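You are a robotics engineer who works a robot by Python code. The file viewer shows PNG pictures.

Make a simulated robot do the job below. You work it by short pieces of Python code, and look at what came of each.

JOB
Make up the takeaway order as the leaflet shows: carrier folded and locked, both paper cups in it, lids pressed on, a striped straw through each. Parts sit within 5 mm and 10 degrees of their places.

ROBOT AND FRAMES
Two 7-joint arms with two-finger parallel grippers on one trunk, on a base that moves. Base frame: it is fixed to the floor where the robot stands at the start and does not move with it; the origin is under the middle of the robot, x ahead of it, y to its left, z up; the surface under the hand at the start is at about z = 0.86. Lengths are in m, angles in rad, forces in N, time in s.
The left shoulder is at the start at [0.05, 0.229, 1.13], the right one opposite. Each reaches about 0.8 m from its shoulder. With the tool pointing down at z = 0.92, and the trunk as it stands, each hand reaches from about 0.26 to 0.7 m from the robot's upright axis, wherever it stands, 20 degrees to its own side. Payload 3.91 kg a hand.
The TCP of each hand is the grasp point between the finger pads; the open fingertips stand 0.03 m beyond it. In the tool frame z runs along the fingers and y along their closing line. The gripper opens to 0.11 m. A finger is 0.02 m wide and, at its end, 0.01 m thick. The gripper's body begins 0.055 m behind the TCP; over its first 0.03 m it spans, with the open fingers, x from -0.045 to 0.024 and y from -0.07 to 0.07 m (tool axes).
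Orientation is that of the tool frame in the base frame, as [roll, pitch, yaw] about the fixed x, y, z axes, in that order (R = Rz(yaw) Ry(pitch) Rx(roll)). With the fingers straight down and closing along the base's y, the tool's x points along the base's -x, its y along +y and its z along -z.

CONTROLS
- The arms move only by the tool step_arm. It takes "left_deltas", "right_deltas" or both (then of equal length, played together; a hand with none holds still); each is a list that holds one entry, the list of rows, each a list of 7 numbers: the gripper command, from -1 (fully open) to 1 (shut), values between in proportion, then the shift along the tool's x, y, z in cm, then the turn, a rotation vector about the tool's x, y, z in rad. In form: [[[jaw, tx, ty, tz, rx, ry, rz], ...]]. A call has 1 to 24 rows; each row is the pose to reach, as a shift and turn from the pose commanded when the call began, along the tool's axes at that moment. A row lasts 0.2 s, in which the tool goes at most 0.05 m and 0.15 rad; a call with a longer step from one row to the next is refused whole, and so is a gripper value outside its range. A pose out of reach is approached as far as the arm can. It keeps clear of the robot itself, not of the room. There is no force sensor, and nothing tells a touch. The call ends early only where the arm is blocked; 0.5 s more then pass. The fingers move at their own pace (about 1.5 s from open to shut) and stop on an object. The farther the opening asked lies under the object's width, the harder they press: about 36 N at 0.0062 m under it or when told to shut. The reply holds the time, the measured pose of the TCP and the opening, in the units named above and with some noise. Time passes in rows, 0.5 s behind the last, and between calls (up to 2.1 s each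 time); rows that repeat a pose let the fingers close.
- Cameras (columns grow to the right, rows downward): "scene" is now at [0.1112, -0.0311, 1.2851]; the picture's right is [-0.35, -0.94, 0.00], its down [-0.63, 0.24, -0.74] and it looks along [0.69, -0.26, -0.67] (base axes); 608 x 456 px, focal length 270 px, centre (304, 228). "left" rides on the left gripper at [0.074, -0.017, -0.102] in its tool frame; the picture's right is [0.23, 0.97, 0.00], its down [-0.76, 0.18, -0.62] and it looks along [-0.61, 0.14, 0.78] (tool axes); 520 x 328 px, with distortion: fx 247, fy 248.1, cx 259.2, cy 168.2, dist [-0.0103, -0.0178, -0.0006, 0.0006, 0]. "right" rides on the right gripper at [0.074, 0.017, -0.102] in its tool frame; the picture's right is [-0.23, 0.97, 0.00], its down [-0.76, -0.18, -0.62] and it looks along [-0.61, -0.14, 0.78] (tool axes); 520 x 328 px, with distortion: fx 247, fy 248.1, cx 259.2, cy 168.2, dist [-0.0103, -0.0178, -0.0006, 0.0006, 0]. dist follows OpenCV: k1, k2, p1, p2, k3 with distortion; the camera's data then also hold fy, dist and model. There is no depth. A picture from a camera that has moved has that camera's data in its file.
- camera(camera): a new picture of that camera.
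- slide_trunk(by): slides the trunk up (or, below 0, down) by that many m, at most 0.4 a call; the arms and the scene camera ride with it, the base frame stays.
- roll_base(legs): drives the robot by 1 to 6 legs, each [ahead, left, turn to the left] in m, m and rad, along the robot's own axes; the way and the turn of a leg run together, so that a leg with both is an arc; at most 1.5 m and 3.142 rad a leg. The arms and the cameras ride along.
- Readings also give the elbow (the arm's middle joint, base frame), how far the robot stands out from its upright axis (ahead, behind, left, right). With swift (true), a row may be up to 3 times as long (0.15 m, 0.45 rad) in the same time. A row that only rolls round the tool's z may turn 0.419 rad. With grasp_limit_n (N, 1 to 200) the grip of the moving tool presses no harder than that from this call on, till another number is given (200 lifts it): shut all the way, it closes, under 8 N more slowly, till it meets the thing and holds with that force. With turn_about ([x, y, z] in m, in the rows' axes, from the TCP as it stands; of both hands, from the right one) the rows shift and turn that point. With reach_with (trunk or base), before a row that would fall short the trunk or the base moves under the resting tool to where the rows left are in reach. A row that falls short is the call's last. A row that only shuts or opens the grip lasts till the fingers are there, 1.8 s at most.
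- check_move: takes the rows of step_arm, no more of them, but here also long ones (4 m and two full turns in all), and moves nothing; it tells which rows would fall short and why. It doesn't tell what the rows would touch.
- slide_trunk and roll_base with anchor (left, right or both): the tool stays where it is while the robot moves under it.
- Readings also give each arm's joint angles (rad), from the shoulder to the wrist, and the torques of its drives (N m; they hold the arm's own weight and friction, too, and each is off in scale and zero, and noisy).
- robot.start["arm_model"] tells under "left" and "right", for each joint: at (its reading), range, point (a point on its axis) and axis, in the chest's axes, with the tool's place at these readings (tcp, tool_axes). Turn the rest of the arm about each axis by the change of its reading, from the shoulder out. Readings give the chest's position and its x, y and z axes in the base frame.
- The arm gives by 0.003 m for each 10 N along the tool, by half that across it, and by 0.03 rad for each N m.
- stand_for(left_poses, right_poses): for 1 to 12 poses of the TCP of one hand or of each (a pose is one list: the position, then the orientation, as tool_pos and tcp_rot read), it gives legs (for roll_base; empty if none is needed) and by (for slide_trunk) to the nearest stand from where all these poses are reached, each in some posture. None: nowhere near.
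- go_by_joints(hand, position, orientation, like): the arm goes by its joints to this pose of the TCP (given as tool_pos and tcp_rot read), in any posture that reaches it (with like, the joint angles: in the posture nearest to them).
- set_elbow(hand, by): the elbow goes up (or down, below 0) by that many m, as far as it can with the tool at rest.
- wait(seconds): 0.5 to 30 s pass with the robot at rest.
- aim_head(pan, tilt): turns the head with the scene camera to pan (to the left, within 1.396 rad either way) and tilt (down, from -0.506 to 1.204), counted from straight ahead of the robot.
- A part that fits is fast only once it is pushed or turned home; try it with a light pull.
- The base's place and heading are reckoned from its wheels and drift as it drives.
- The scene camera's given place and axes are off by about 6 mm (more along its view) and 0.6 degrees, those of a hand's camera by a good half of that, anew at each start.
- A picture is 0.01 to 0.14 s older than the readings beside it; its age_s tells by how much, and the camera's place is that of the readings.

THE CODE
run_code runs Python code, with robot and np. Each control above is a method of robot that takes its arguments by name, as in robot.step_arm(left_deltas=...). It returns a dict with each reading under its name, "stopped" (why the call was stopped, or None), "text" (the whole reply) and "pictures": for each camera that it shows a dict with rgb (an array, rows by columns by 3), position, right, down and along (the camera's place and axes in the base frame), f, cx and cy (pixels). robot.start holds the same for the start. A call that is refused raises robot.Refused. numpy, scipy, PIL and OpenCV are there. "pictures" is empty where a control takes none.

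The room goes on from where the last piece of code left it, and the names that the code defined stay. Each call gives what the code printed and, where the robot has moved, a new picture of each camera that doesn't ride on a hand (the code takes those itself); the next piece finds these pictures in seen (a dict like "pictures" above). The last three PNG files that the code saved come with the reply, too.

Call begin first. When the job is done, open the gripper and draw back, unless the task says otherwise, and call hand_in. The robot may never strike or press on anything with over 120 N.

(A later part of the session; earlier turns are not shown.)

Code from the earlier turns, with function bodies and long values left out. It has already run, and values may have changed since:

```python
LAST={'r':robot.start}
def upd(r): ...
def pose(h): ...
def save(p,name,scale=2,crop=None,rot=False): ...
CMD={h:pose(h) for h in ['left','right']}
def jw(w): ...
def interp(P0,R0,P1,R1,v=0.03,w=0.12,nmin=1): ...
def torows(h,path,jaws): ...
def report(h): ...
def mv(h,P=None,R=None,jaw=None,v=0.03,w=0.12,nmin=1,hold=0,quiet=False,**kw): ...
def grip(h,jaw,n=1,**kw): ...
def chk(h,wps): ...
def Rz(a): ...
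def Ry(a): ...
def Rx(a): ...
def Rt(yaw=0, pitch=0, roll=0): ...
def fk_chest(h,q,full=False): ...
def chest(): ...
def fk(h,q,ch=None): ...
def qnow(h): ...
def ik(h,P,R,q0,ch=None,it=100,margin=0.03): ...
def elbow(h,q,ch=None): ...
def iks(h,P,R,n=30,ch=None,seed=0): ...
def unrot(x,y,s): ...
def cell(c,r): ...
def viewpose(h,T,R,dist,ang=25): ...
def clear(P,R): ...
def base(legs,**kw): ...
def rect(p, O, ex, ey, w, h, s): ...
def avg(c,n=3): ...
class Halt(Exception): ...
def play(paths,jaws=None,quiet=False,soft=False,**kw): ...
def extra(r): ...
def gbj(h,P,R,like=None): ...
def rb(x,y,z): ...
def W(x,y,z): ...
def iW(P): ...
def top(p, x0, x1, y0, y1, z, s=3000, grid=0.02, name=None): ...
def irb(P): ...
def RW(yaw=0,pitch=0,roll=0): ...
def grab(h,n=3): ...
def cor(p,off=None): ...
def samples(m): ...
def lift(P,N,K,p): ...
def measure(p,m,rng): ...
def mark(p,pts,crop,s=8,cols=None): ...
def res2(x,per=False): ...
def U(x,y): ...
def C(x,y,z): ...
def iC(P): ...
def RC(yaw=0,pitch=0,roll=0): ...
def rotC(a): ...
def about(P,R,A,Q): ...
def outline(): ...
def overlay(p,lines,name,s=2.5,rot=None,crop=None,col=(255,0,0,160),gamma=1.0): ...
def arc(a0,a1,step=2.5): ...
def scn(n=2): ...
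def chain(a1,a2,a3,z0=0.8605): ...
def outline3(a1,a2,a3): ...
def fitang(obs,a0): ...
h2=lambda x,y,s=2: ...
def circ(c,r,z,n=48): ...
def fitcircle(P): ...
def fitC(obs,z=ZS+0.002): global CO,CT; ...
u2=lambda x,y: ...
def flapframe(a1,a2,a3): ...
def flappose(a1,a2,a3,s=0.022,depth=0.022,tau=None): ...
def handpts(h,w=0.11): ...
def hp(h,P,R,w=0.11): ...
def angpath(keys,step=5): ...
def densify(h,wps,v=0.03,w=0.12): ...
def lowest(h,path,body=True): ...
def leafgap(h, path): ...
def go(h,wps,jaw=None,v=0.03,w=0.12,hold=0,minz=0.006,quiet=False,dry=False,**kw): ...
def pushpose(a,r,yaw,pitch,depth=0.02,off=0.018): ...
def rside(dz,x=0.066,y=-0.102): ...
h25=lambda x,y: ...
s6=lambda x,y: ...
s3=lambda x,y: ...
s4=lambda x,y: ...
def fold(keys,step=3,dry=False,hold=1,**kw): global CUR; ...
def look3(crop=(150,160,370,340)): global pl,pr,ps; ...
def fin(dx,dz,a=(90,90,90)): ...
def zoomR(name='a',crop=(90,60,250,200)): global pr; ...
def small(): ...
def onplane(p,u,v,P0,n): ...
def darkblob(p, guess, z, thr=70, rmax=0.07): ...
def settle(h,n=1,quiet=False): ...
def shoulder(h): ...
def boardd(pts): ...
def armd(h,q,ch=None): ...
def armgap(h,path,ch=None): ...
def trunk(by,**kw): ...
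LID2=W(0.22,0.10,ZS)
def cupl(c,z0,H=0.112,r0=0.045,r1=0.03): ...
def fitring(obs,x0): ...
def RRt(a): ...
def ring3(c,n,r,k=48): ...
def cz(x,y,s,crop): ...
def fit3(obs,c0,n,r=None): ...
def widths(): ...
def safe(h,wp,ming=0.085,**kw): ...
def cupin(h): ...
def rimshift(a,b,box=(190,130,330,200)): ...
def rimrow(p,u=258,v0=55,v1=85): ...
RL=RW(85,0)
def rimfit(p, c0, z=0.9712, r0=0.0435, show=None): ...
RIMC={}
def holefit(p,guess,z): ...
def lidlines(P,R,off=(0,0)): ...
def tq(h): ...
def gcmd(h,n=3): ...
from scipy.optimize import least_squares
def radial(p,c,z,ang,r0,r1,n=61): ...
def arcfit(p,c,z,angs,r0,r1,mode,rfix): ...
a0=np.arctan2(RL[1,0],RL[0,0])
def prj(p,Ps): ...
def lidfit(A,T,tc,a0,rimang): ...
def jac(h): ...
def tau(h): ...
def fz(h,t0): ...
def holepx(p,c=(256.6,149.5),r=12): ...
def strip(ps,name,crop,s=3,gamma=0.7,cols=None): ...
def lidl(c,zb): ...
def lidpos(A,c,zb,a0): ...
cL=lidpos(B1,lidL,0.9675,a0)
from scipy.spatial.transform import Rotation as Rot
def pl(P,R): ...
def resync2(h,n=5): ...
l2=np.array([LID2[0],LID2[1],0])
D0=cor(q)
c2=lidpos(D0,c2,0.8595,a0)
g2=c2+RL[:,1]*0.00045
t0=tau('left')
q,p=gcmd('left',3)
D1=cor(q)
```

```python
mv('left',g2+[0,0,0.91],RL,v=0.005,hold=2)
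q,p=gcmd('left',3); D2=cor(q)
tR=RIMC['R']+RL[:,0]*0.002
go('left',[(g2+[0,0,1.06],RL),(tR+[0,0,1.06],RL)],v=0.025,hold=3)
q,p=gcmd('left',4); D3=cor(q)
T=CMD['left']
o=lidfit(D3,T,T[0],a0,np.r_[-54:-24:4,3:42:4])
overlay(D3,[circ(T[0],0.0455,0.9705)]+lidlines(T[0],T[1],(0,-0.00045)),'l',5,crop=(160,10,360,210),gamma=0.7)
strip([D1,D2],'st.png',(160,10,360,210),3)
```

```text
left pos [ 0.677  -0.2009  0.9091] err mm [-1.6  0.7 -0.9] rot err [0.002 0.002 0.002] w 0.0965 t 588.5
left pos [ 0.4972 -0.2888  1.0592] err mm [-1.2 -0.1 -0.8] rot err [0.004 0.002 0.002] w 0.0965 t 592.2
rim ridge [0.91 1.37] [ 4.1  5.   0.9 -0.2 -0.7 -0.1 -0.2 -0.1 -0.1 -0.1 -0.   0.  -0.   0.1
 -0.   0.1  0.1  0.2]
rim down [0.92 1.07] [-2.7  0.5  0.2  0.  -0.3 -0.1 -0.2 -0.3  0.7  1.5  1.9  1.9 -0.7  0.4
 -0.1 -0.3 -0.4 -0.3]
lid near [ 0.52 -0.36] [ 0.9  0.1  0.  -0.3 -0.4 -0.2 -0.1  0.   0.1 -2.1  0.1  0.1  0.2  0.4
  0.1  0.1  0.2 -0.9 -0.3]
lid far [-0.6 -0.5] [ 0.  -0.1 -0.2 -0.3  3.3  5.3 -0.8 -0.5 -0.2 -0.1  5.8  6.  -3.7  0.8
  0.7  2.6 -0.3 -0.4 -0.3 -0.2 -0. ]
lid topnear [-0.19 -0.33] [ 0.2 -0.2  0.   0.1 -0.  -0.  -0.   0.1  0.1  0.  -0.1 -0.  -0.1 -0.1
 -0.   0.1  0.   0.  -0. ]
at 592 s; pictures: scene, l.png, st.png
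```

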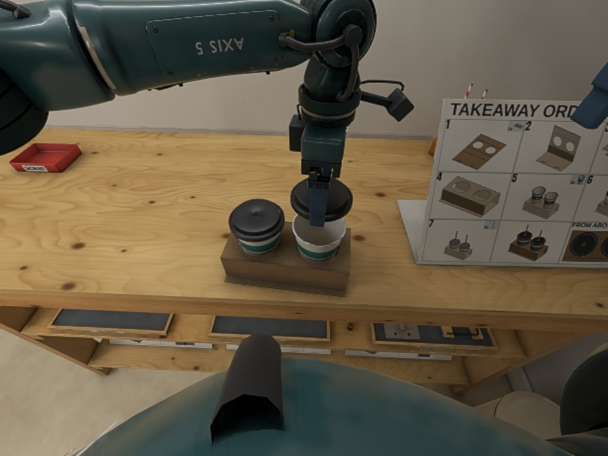

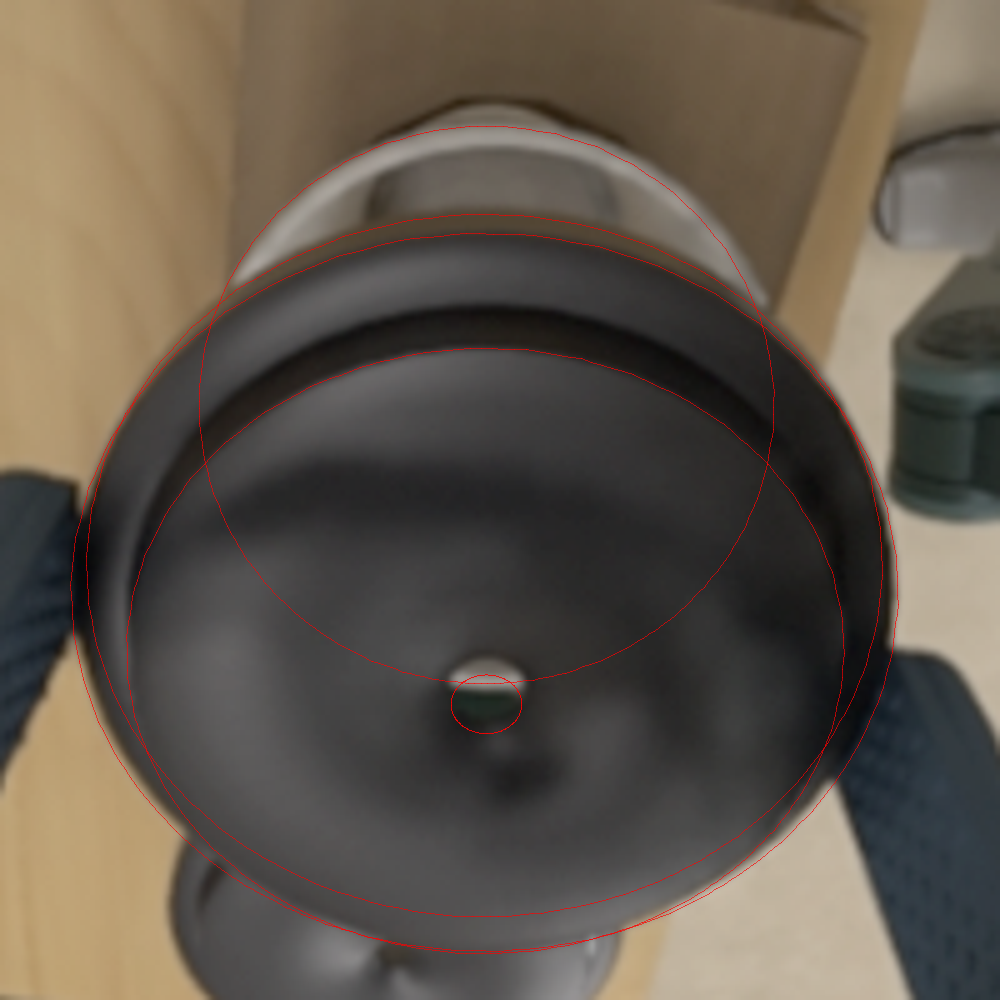

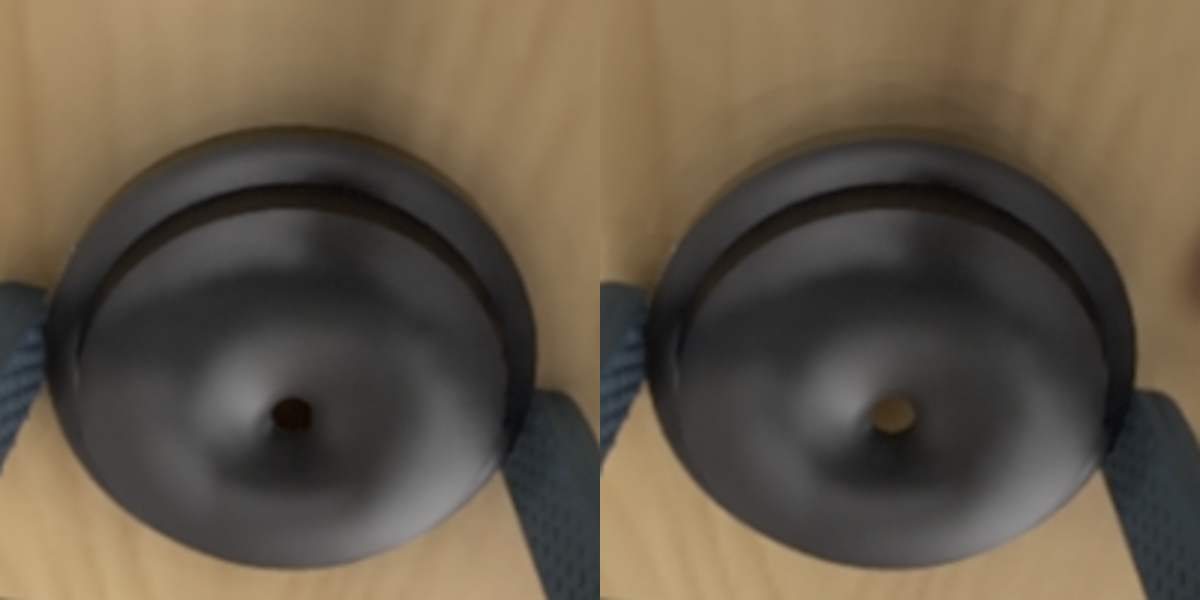

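```python
def ellfit(A,c,z=0.9715,mode='ridge'):
    c=np.array(c[:2],float)
    for it in range(2):
        an=np.radians(np.arange(0,360,8))
        _,_,pts=arcfit(A,np.r_[c,0],z,an,0.039,0.049,mode,0.0437)
        d=pts-c; r=np.hypot(*d.T); th=np.arctan2(d[:,1],d[:,0])
        Bm=np.c_[np.ones_like(th),np.cos(th),np.sin(th),np.cos(2*th),np.sin(2*th)]
        f=least_squares(lambda x:Bm@x-r,[0.0437,0,0,0,0],loss='cauchy',f_scale=0.0003)
        c=c+f.x[1:3]
    print('centre',np.round(c,4),'r %.2f'%(f.x[0]*1000),'oval amp %.2f'%(np.hypot(*f.x[3:])*1000),'long axis deg %.0f'%(np.degrees(np.arctan2(f.x[4],f.x[3])/2)),'res',np.round(np.median(np.abs(f.fun))*1000,2))
    return np.r_[c,0],pts
V=[]
for dy in [-0.105]:
    mv('left',tR+RL[:,1]*dy+RL[:,0]*0.005+[0,0,1.05],RL,v=0.015,hold=3)
    q,p=gcmd('left',4); V.append(cor(q))
    cR,pts=ellfit(V[-1],tR+RL[:,1]*0.001)
    print(np.round(RL.T@(cR-tR)*1000,2))
overlay(V[-1],[circ(cR,0.0455,0.9705),np.c_[pts,np.full(len(pts),0.9715)]],'l',3,gamma=0.8)
```

```text
left pos [ 0.5984 -0.3206  1.0487] err mm [ 0.5  1.8 -1.3] rot err [0.004 0.002 0.002] w 0.0965 t 594.5
centre [ 0.4971 -0.2882] r 45.39 oval amp 0.36 long axis deg 69 res 0.2
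[-0.05  1.39  0.  ]
at 595 s; pictures: scene, l.png
```

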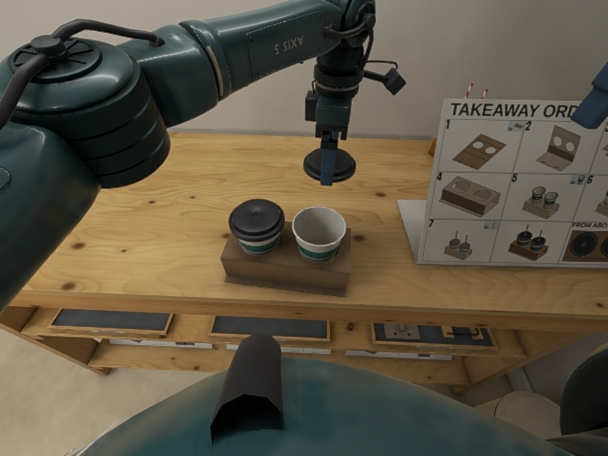

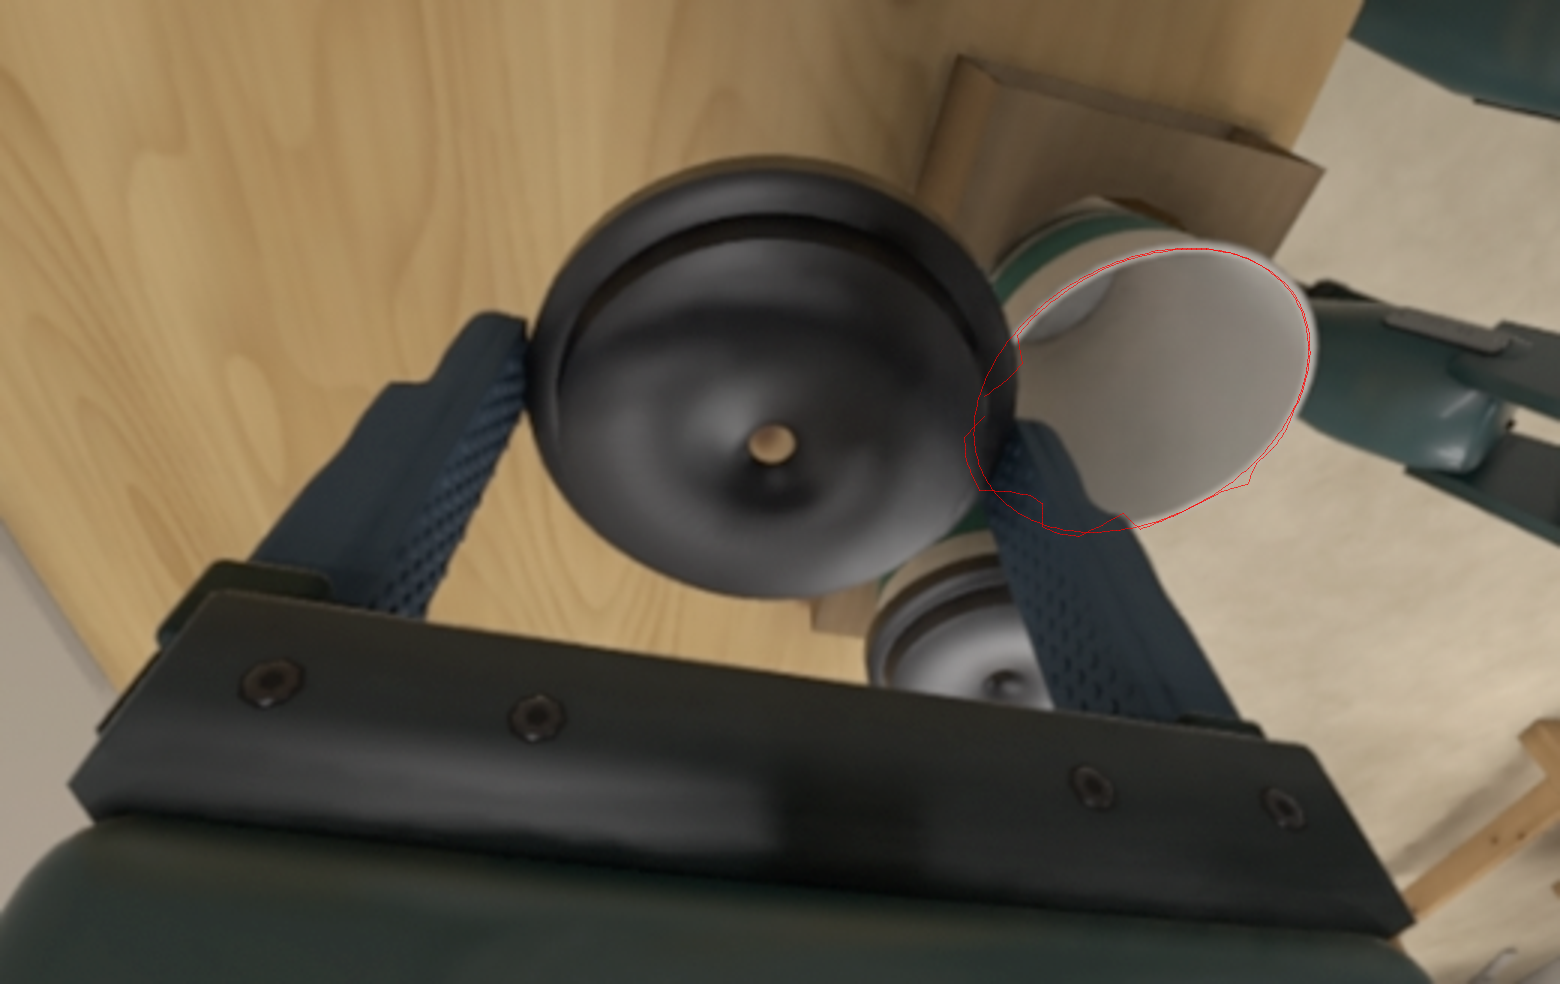

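```python
t3=tR+RL[:,0]*(-0.0002)+RL[:,1]*0.0016
go('left',[(t3+[0,0,1.05],RL)],v=0.015,hold=1)
mv('left',t3+[0,0,1.042],RL,v=0.005,hold=3)
q,p=gcmd('left',4); D4=cor(q); T=CMD['left']
o=lidfit(D4,T,T[0],a0,np.r_[-37:-22:3,3:30:3])
overlay(D4,[circ(T[0]+RL[:,0]*0.0006-RL[:,1]*0.0004,0.0455,0.9725)]+lidlines(T[0]+[0,0,0.0016],T[1],(0.0006,-0.0004)),'l',5,crop=(160,10,360,210),gamma=0.7)
```

```text
left pos [ 0.4957 -0.2863  1.0491] err mm [-1.2  1.7 -0.9] rot err [0.001 0.    0.003] w 0.0965 t 596.5
left pos [ 0.496  -0.2869  1.0411] err mm [-0.9  1.1 -0.9] rot err [0.001 0.003 0.002] w 0.0965 t 597.6
rim ridge [ 1.84 -0.4 ] [ 0.9  0.5 -0.2 -0.  -0.6 -0.  -0.1 -0.  -0.  -0.1  0.   0.   0.1  0.2]
rim down [ 1.63 -0.28] [-0.  -0.1  0.1  0.  -0.   1.4 -0.3  0.  -0.1 -0.   0.  -0.1 -0.2  0.3]
lid near [ 0.61 -0.41] [ 0.9  0.2  0.  -0.3 -0.7 -1.2 -1.5  0.  -0.   3.  -0.   0.1  3.   2.8
  0.   0.1 -0.1 -1.  -0.4]
lid far [-0.79 -0.37] [ 0.1 -0.1 -0.2 -0.3  4.2 -1.   1.9 -1.  -0.3 -0.3  0.1  0.1  0.8  1.7
  4.6  4.3 -0.5 -0.3 -0.3 -0.3 -0.2]
lid topnear [-0.1  -0.21] [ 0.1  0.1  1.3 -0.1 -0.  -0.1 -0.  -0.  -0.  -0.1 -0.1 -0.1 -0.1 -0.1
  0.   0.1  0.1  0.2  0.2]
at 598 s; pictures: scene, l.png
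```

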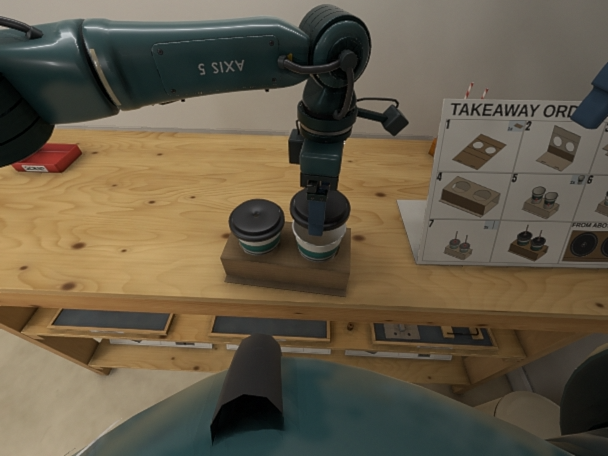

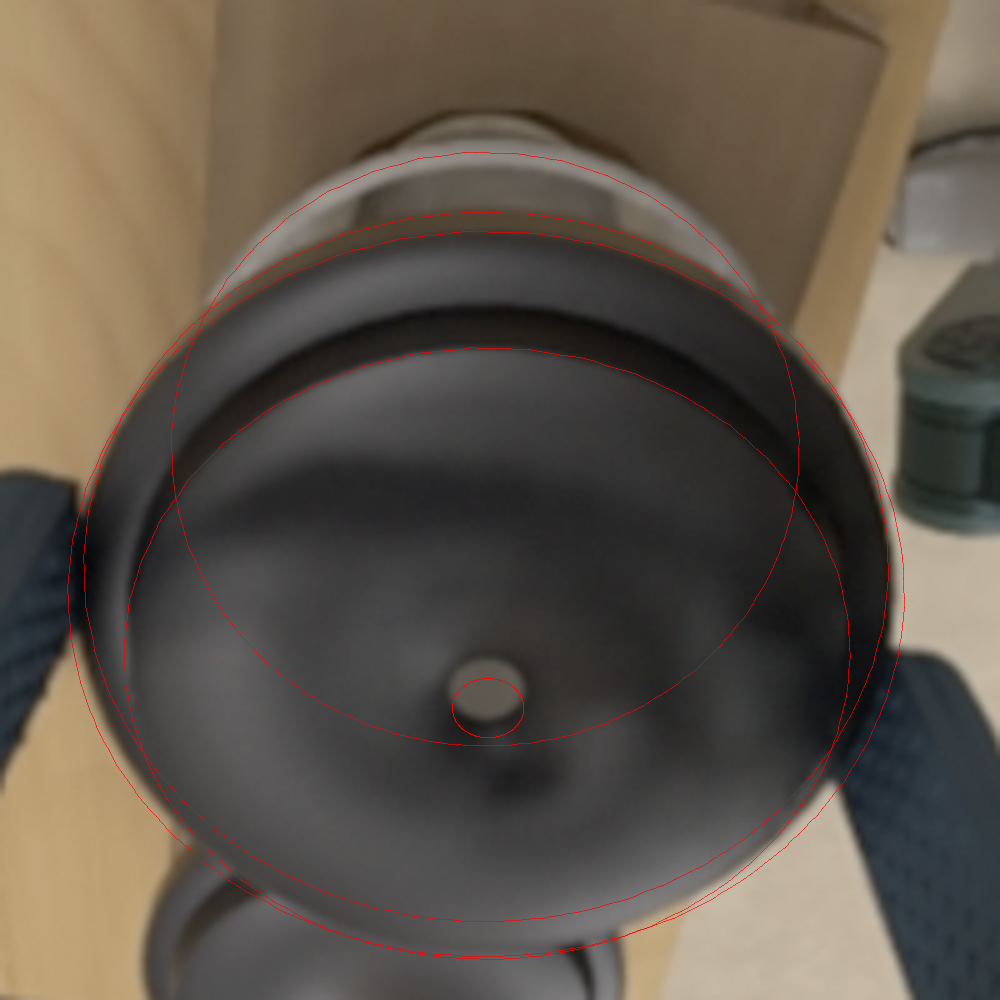

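```python
t3=t3+RL[:,0]*0.0003
mv('left',t3+[0,0,1.012],RL,v=0.008,hold=1)
mv('left',t3+[0,0,1.009],RL,v=0.002,hold=1)
t0=tau('left'); ims=[]
for z in [1.006,1.004,1.002,1.000,0.998,0.996,0.994,0.992]:
    mv('left',t3+[0,0,z],RL,v=0.002,hold=1,quiet=True)
    F,d=fz('left',t0); print(z,'actual %.4f'%pose('left')[0][2],F,d)
    q,p=gcmd('left',2); ims.append(cor(q))
    if F[2]<-4: break
strip(ims[-6:],'st.png',(160,20,360,210),2.5,cols=3)
s=scn(3)
save(s,'s.png',7,crop=(215,165,365,305))
```

```text
left pos [ 0.4972 -0.2877  1.0127] err mm [0.4 0.6 0.7] rot err [0.003 0.003 0.002] w 0.0965 t 598.8
left pos [ 0.4974 -0.2871  1.0078] err mm [ 0.6  1.2 -1.2] rot err [0.003 0.003 0.002] w 0.0965 t 599.5
1.006 actual 1.0055 [-0.2 -0.2 -0.5] [-0.12 -0.22 -0.23  0.14 -0.05 -0.03  0.02]
1.004 actual 1.0042 [-0.4 -0.2  0. ] [ 0.01 -0.27  0.01  0.13  0.    0.02  0.01]
1.002 actual 1.0013 [-0.6  0.1  0.1] [ 0.04 -0.2  -0.02  0.24 -0.06  0.06  0.03]
1.0 actual 0.9998 [-0.4 -0.5 -0.6] [-0.2  -0.48 -0.17  0.14 -0.06  0.07  0.01]
0.998 actual 0.9985 [-1.1  2.3 -1.1] [-0.41  0.29 -0.95  0.43 -0.06  0.47  0.03]
0.996 actual 0.9982 [ 0.2 -0.6 -3.5] [-0.98 -0.63 -1.24 -0.11  0.05  0.12  0.  ]
0.994 actual 0.9951 [ 0.1 -0.8 -3.9] [-1.17 -0.66 -1.29  0.    0.07  0.01  0.  ]
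0.992 actual 0.9927 [ 0.4 -0.6 -3.5] [-1.06 -0.57 -1.19 -0.27  0.02  0.26  0.03]
at 604 s; pictures: scene, st.png, s.png
```

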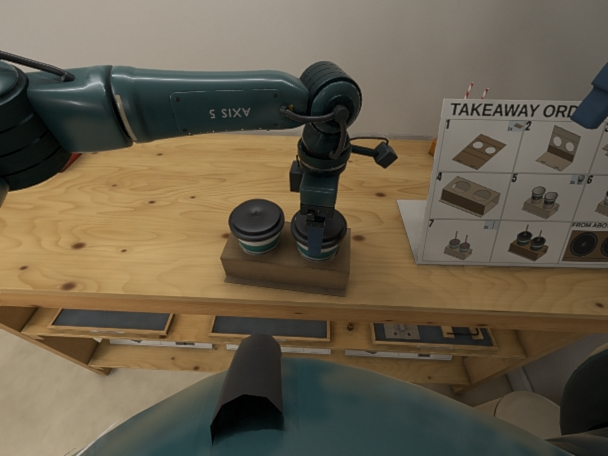

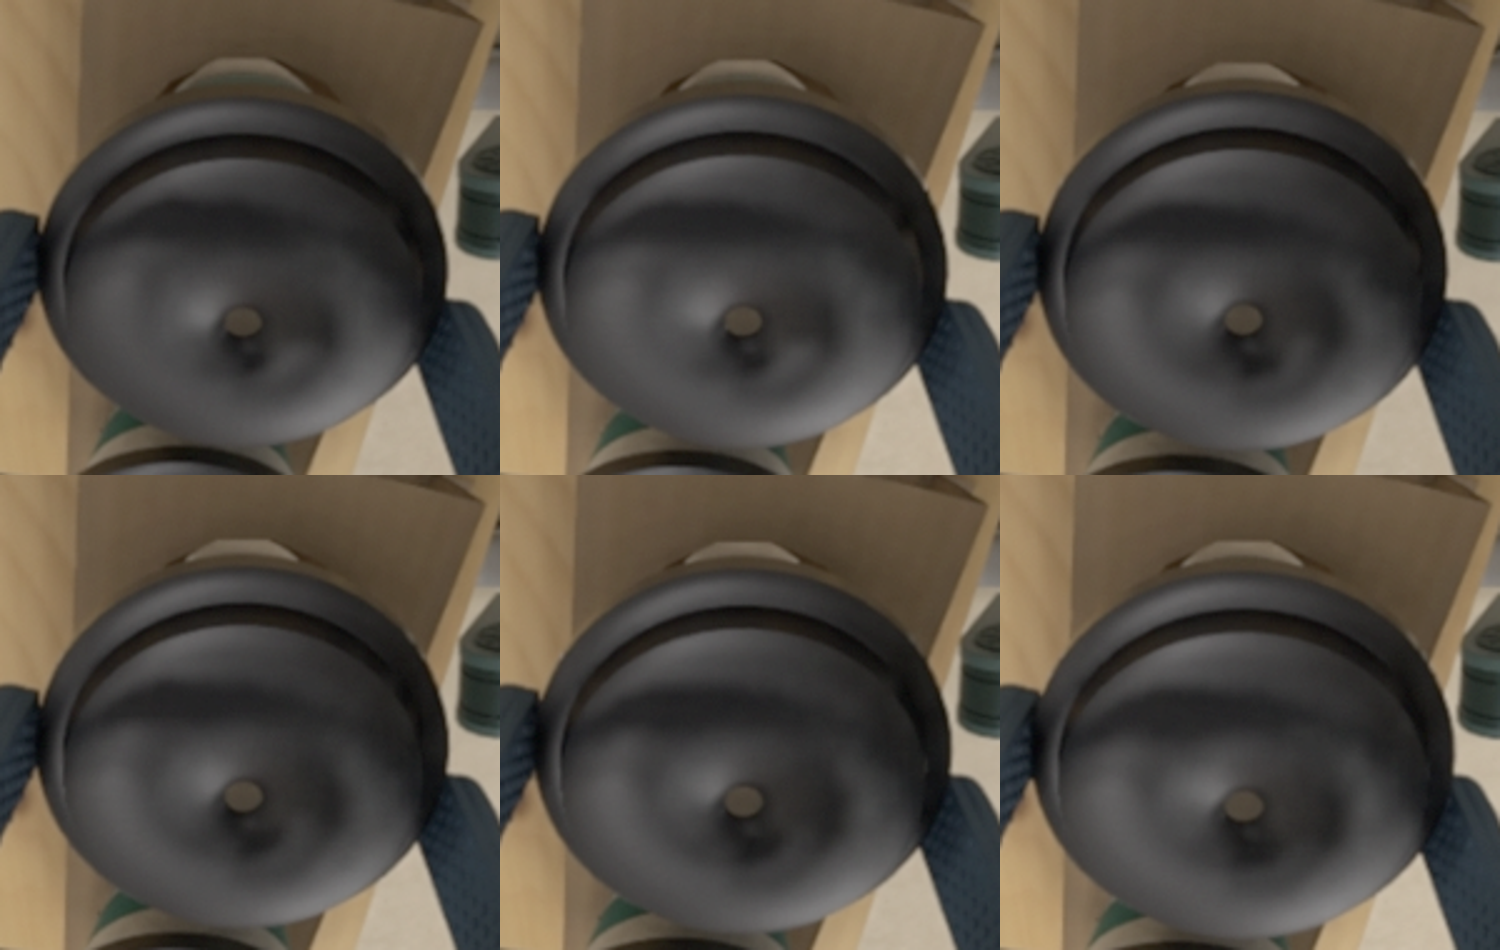

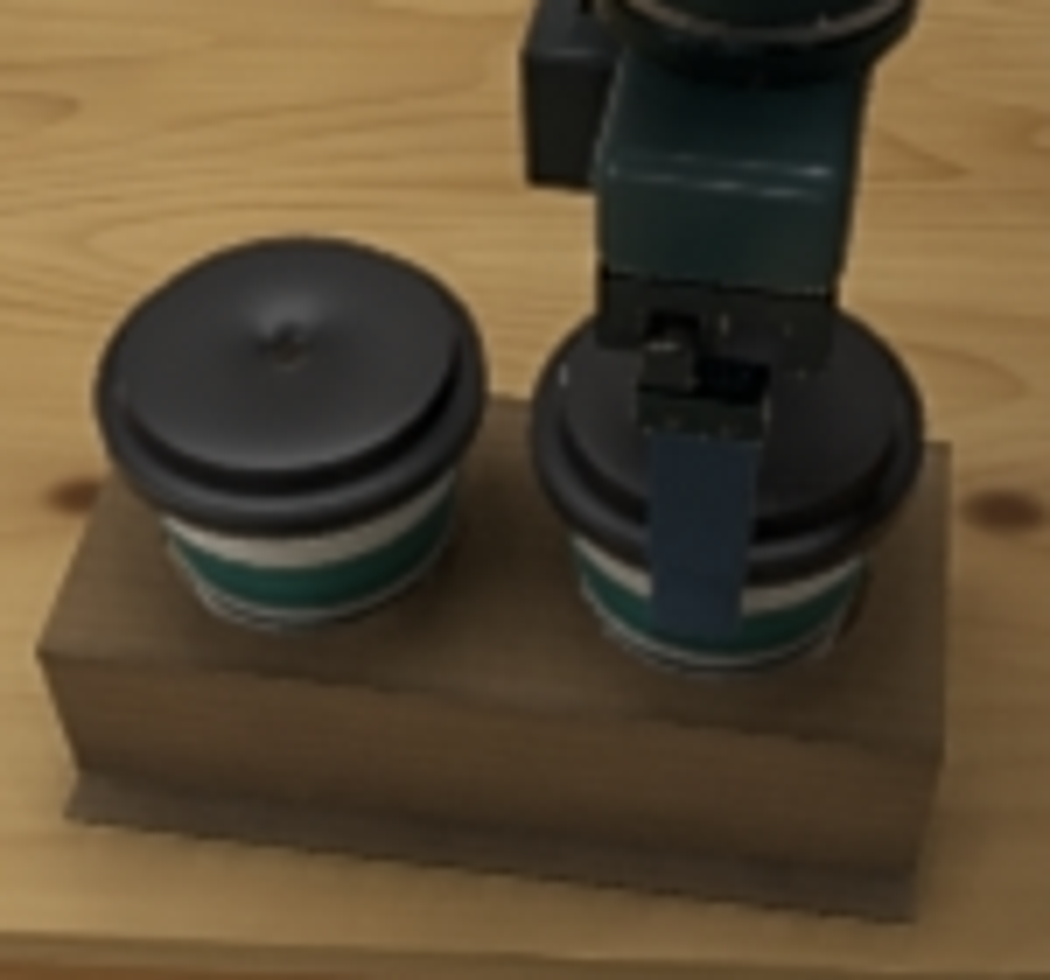

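```python
grip('left',-1,2)
mv('left',t3+[0,0,1.03],RL,v=0.008,hold=1)
q,p=gcmd('left',3); E0=cor(q)
cR=lidpos(E0,t3,0.968,a0)
cR=lidpos(E0,cR,0.968,a0)
overlay(E0,lidl(cR,0.968),'l',5,crop=(160,10,360,210),gamma=0.7)
mv('left',cR+[0,0,1.07],RL,jaw=jw(0.054),v=0.008,hold=2,grasp_limit_n=200)
s=scn(3)
save(s,'s.png',7,crop=(215,165,365,305))
```

```text
left pos [ 0.4963 -0.2879  0.9913] err mm [-0.5  0.4 -0.7] rot err [0.    0.002 0.   ] w 0.1099 t 605.0
left pos [ 0.4972 -0.2873  1.0301] err mm [0.4 1.  0.1] rot err [0.    0.002 0.   ] w 0.1099 t 606.4
far [-0.27  1.34] 1.66
topnear [-0.11 -0.83] 0.1
far [-0.75  1.82] 1.56
topnear [ 0.08 -1.09] 0.12
left pos [ 0.4972 -0.2877  1.0685] err mm [ 0.9 -0.  -1.5] rot err [0.    0.002 0.002] w 0.0547 t 608.1
at 608 s; pictures: scene, l.png, s.png
```

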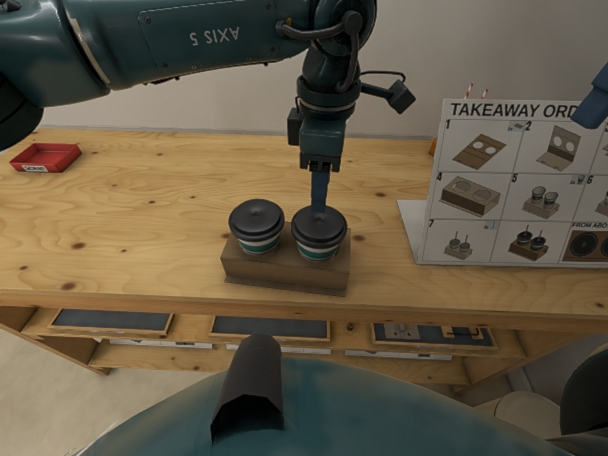

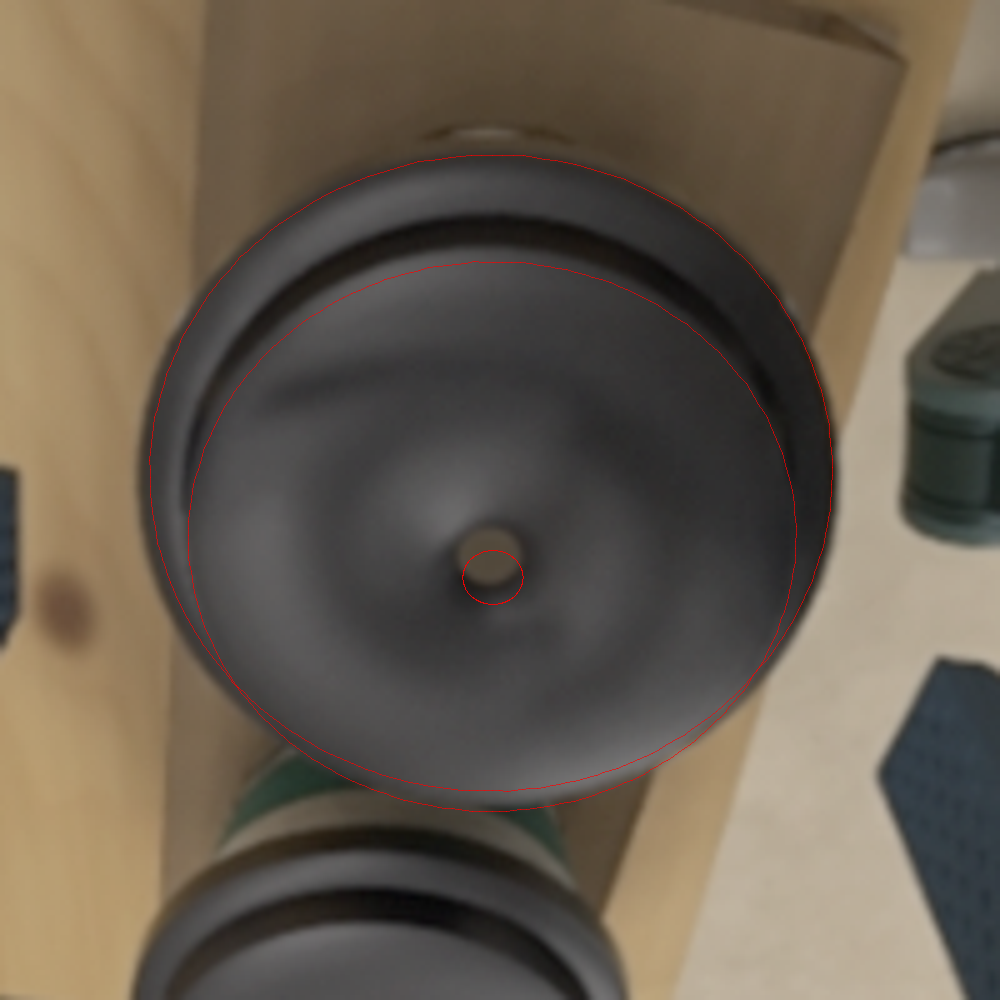

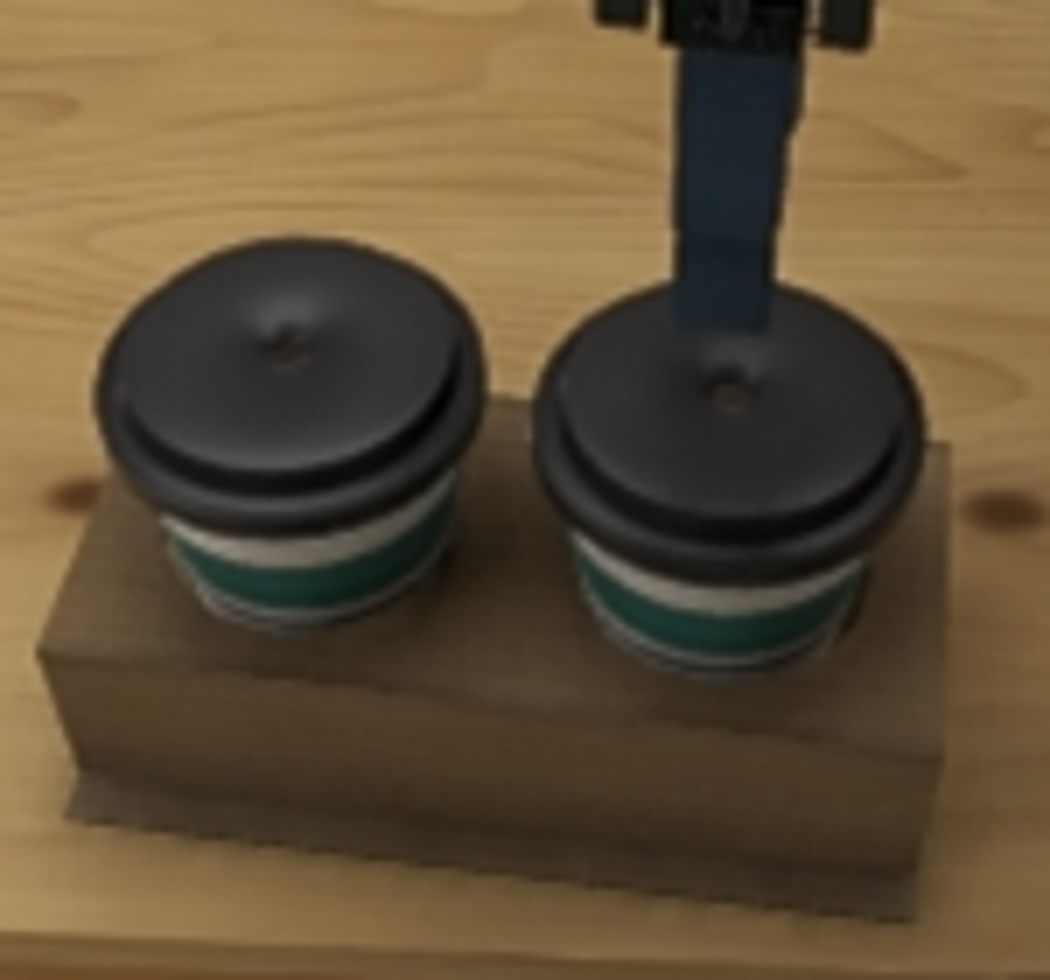

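```python
cR=cR+RL[:,0]*0.0015
mv('left',cR+[0,0,1.022],RL,v=0.01,hold=1)
mv('left',cR+[0,0,1.019],RL,v=0.002,hold=1)
t0=tau('left'); ims=[]
for z in [1.016,1.013,1.010,1.007,1.004,1.001,0.999,0.997,0.995]:
    ok=mv('left',cR+[0,0,z],RL,v=0.002,hold=1,quiet=True)
    F,d=fz('left',t0)
    print(z,ok,'actual %.4f'%pose('left')[0][2],F,d)
    q,p=gcmd('left',1); ims.append(cor(q))
    if F[2]<-24 or not ok: break
S3=scn(2)
mv('left',cR+[0,0,1.026],RL,v=0.004,hold=2)
q,p=gcmd('left',3); E1=cor(q)
S4=scn(2)
strip([ims[0],ims[1],ims[2],ims[3],ims[-1],E1],'st.png',(160,10,360,210),2.5,cols=3)
strip([S3,S4],'s.png',(215,175,365,305),5,gamma=0.8)
```

```text
left pos [ 0.4961 -0.2889  1.0213] err mm [ 0.2  0.2 -0.7] rot err [0.    0.002 0.   ] w 0.0547 t 609.5
left pos [ 0.4966 -0.2894  1.0193] err mm [ 0.7 -0.3  0.3] rot err [ 0.001 -0.001  0.003] w 0.0547 t 610.3
1.016 True actual 1.0164 [ 0.1 -0.3 -0.2] [-0.06 -0.12 -0.03 -0.03 -0.04 -0.02 -0.03]
1.013 True actual 1.0166 [ 0.  -0.5 -4.4] [-1.47 -0.52 -1.42  0.1   0.08  0.02 -0.04]
1.01 True actual 1.0165 [-0.  -0.3 -9.6] [-3.14 -0.78 -3.31  0.5   0.11 -0.13 -0.06]
1.007 True actual 1.0163 [  0.6  -1.2 -15.1] [-4.98 -1.07 -4.98  0.89 -0.12 -0.59  0.02]
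1.004 True actual 1.0163 [ -1.    1.3 -19.1] [-6.44 -0.78 -6.85  1.98 -0.19 -0.47 -0.02]
1.001 True actual 1.0145 [ -1.1   1.4 -23.6] [-7.97 -0.93 -8.43  2.36 -0.18 -0.64 -0.02]
0.999 True actual 1.0145 [ -0.6   1.2 -26.9] [-8.92 -1.21 -9.64  2.25 -0.18 -0.59 -0.02]
left pos [ 0.4958 -0.2879  1.0266] err mm [-0.1  1.2  0.6] rot err [0.    0.004 0.002] w 0.0547 t 616.9
at 617 s; pictures: scene, st.png, s.png
```

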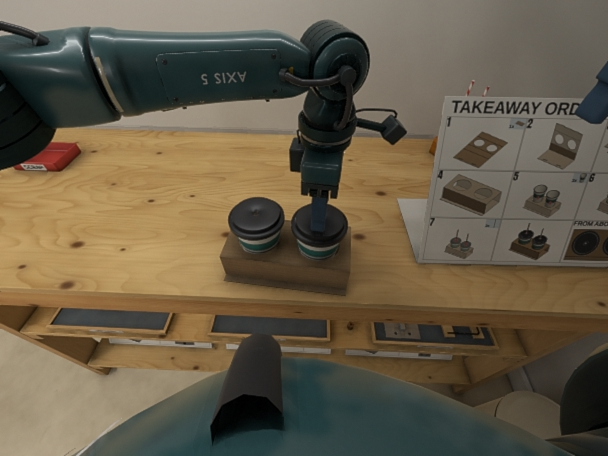

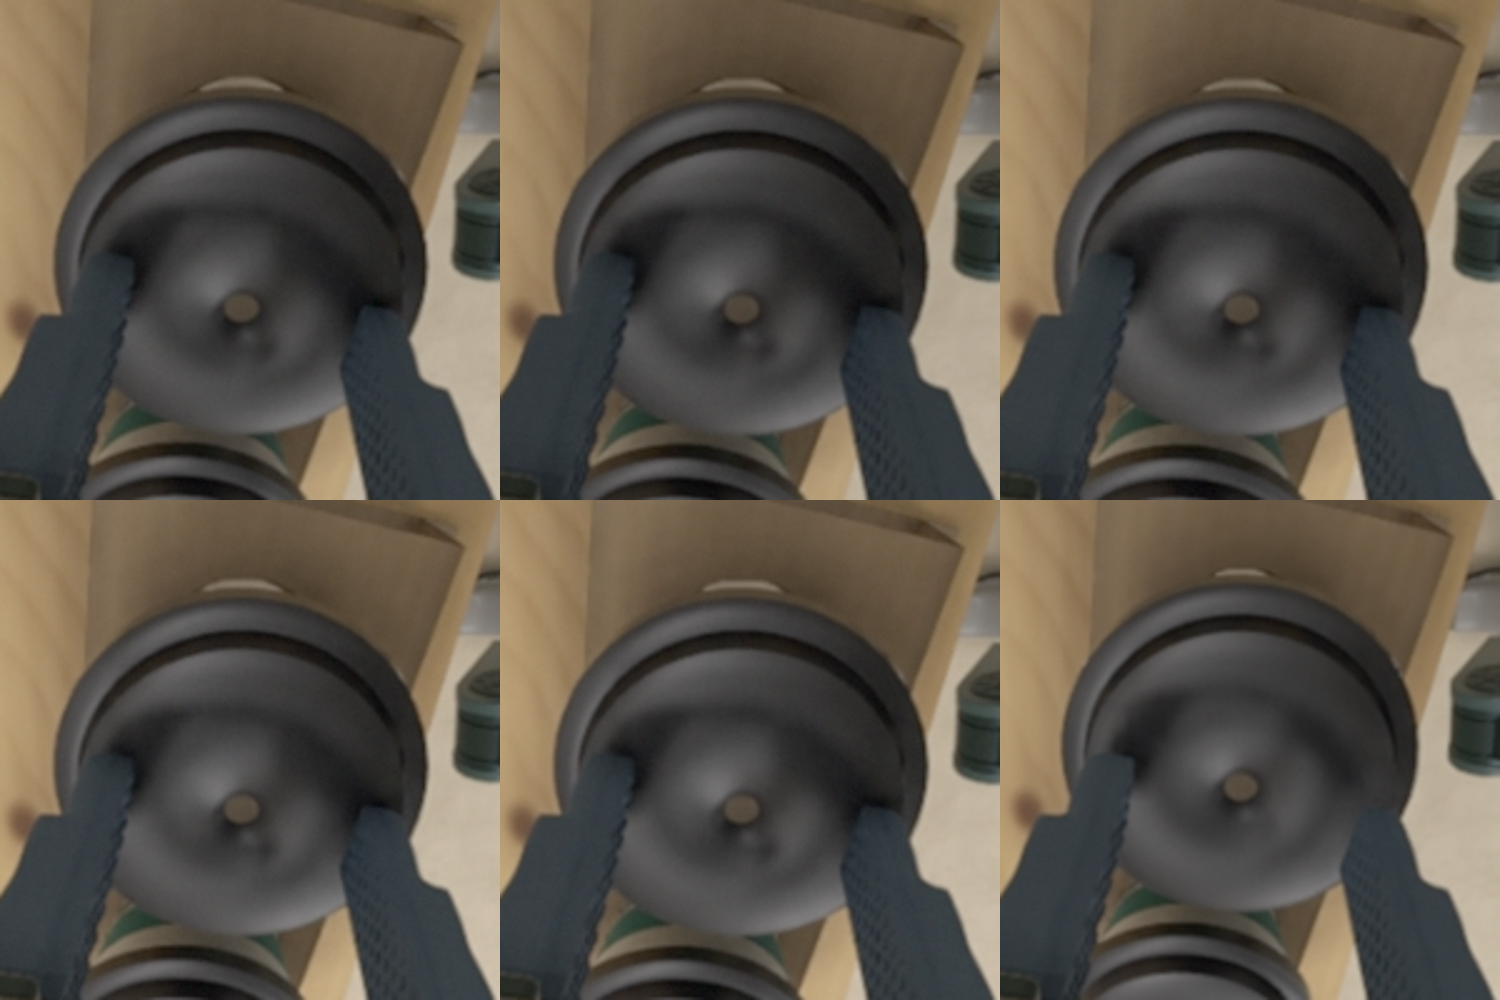

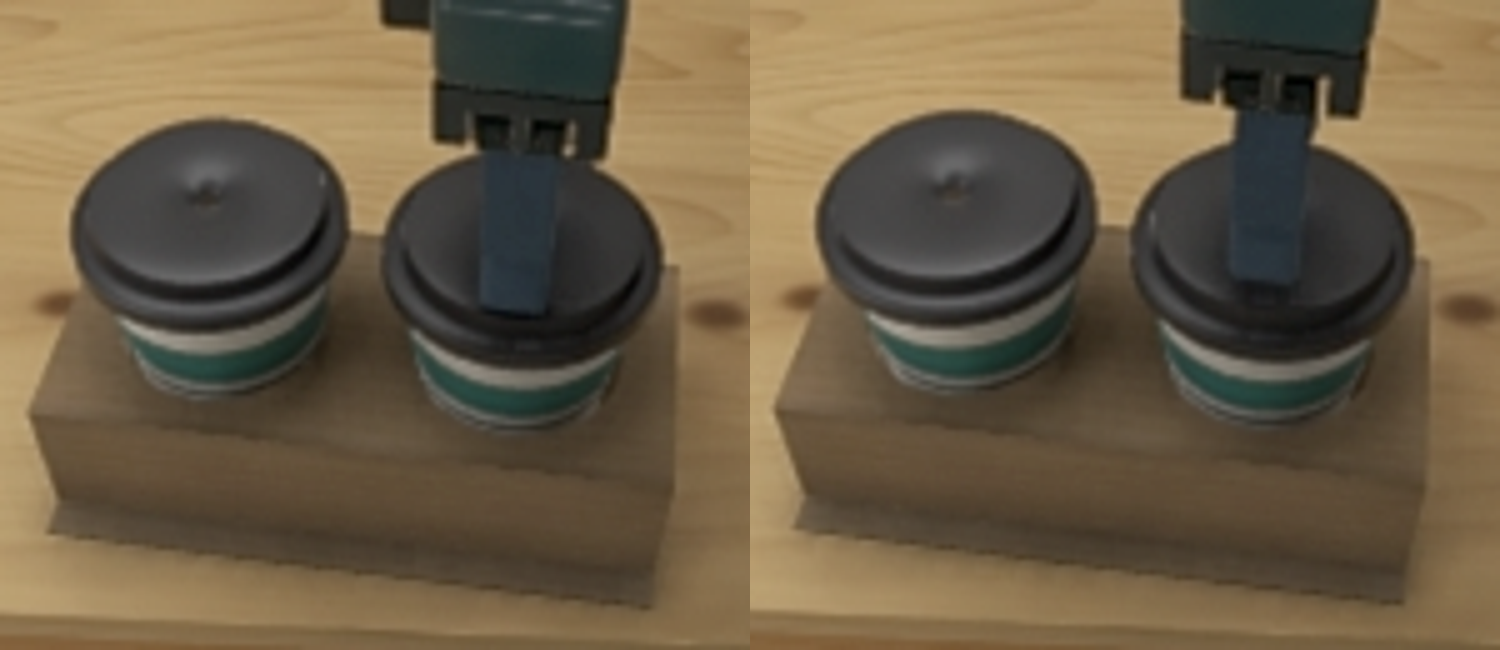

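```python
grip('left',-1,2)
q,p=gcmd('left',3); E2=cor(q)
cc,res,_=arcfit(E2,cR,0.968+0.015,a0+np.radians(np.r_[-77:78:7]),0.036,0.043,'down',0.04)
print((cc-cR[:2])*1000,res)
g=np.r_[cc,0]+RL[:,1]*0.00045+RL[:,0]*0.0005
mv('left',g+[0,0,0.997],RL,v=0.008,hold=1)
grip('left',1,2,grasp_limit_n=6)
S1=scn(3); t0=tau('left')
mv('left',g+[0,0,1.008],RL,v=0.002,hold=2)
print(fz('left',t0))
S2=scn(3)
mv('left',g+[0,0,0.996],RL,v=0.002,hold=2)
print(fz('left',t0))
grip('left',-1,2)
mv('left',g+[0,0,1.07],RL,v=0.01,hold=1)
S3=scn(3)
strip([S1,S2,S3],'s.png',(270,190,365,305),5.5,gamma=0.8)
```

```text
left pos [ 0.4974 -0.2885  1.0259] err mm [ 1.5  0.6 -0.1] rot err [0.    0.004 0.002] w 0.1104 t 618.3
[ 0.2159 -0.2255] [ 2.5 -1.7 -0.8  1.1 -0.  -0.   0.   0.  -0.1  0.  -0.  -0.1  0.1 -0.
 -0.1  0.1  0.1  0.1 -0.  -0.   0.   0.  -0.1]
left pos [ 0.4956 -0.2894  0.9966] err mm [ 0.1  0.3 -0.4] rot err [0.    0.004 0.002] w 0.1104 t 619.5
left pos [ 0.4954 -0.2895  0.9971] err mm [-0.1  0.2  0.1] rot err [0.    0.004 0.002] w 0.0967 t 621.1
left pos [ 0.4961 -0.2885  1.0066] err mm [ 0.6  1.2 -1.4] rot err [0.    0.004 0.002] w 0.0967 t 622.8
(array([ 0.5, -0.1,  0.1]), array([ 0.23,  0.01, -0.13, -0.23,  0.02, -0.03,  0.  ]))
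left pos [ 0.4962 -0.289   0.9972] err mm [0.7 0.7 1.2] rot err [0.    0.004 0.002] w 0.0967 t 624.5
(array([-0.4,  0.5, -0.9]), array([-0.19, -0.06, -0.57,  0.24,  0.09, -0.02,  0.  ]))
left pos [ 0.4954 -0.2893  0.9959] err mm [-0.1  0.4 -0.1] rot err [0.    0.004 0.   ] w 0.1101 t 625.3
left pos [ 0.4963 -0.2888  1.0707] err mm [0.8 0.9 0.7] rot err [0.    0.004 0.   ] w 0.1101 t 627.4
at 627 s; pictures: scene, s.png
```

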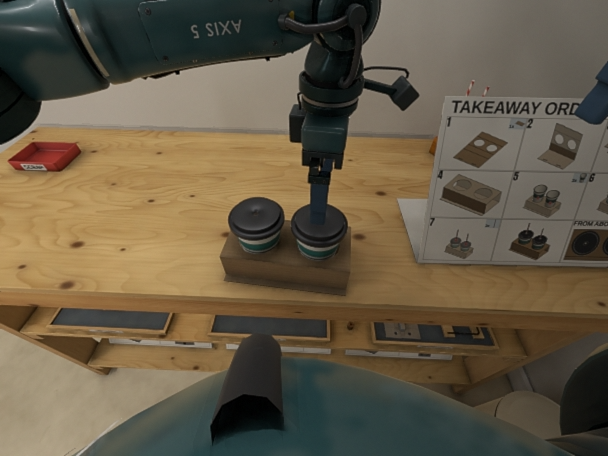

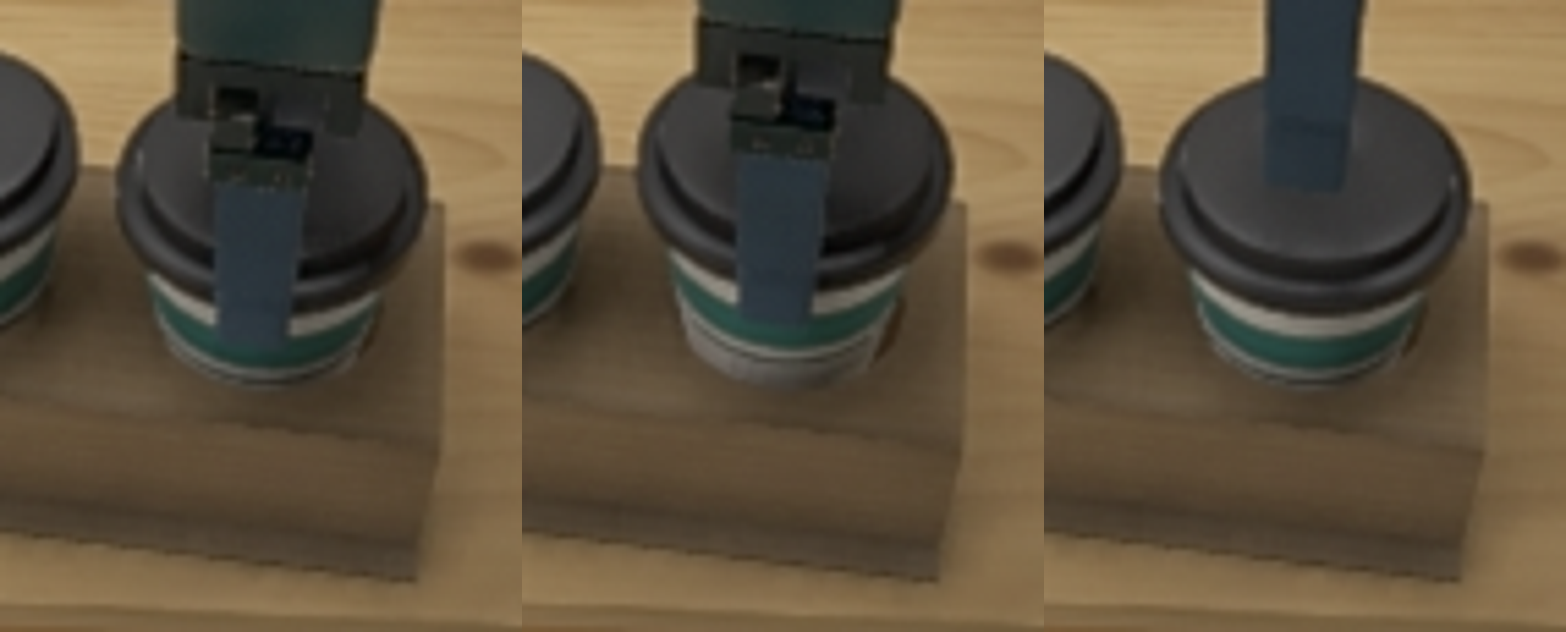

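```python
HOLE={'L':cL.copy(),'R':g.copy()}
print(iW(HOLE['L']),iW(HOLE['R']),np.linalg.norm(cL-g))
go('left',[(g+[0,0,1.10],RL),(W(0.0,0.22,1.10),RL)],v=0.03)
trunk(0.119)
print(iW(CMD['left'][0]),iW(CMD['right'][0]))
base([[0,0,0.33]])
print(LAST['r']['robot x, y, heading'],LAST['r']['stopped'])
base([[0,0,0.31]])
print(LAST['r']['robot x, y, heading'],LAST['r']['stopped'],shoulder('right'),shoulder('left'))
print(iW(CMD['left'][0]),iW(CMD['right'][0]),iW(LAST['r']['right_elbow']),qnow('right'))
r=robot.aim_head(pan=-1.15,tilt=0.6); upd(r)
```

```text
[0.065  0.0856 0.    ] [ 0.0582 -0.0241  0.    ] 0.1098498729861375
left pos [ 0.4852 -0.0387  1.1001] err mm [0.2 0.3 0.1] rot err [-0.002  0.002  0.   ] w 0.1101 t 629.9
None  [0.0788, -0.2147, 1.2829] [-0.502, 0.001]
[0.0018 0.2197 1.2197] [ 0.0006 -0.3011  1.3479]
None [0.0778, -0.2151, 0.368] [0.0787, -0.2149, 1.2829] [0.483, 0.295, 0.486, 0.583]
[0.0778, -0.2151, 0.368] None
None [0.0799, -0.2133, 0.678] [0.0789, -0.215, 1.2829] [0.483, 0.295, 0.486, 0.584]
[0.0799, -0.2133, 0.678] None [-0.1581 -0.1402  1.2828] [-0.5073  0.1561  1.283 ]
[-0.2222  0.3907  1.2192] [ 0.09   -0.0274  1.3469] [ 0.0817 -0.2924  1.4003] [ 2.909  1.215 -2.206  1.953 -0.93   2.011  0.744]
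at 637 s; pictures: scene
```

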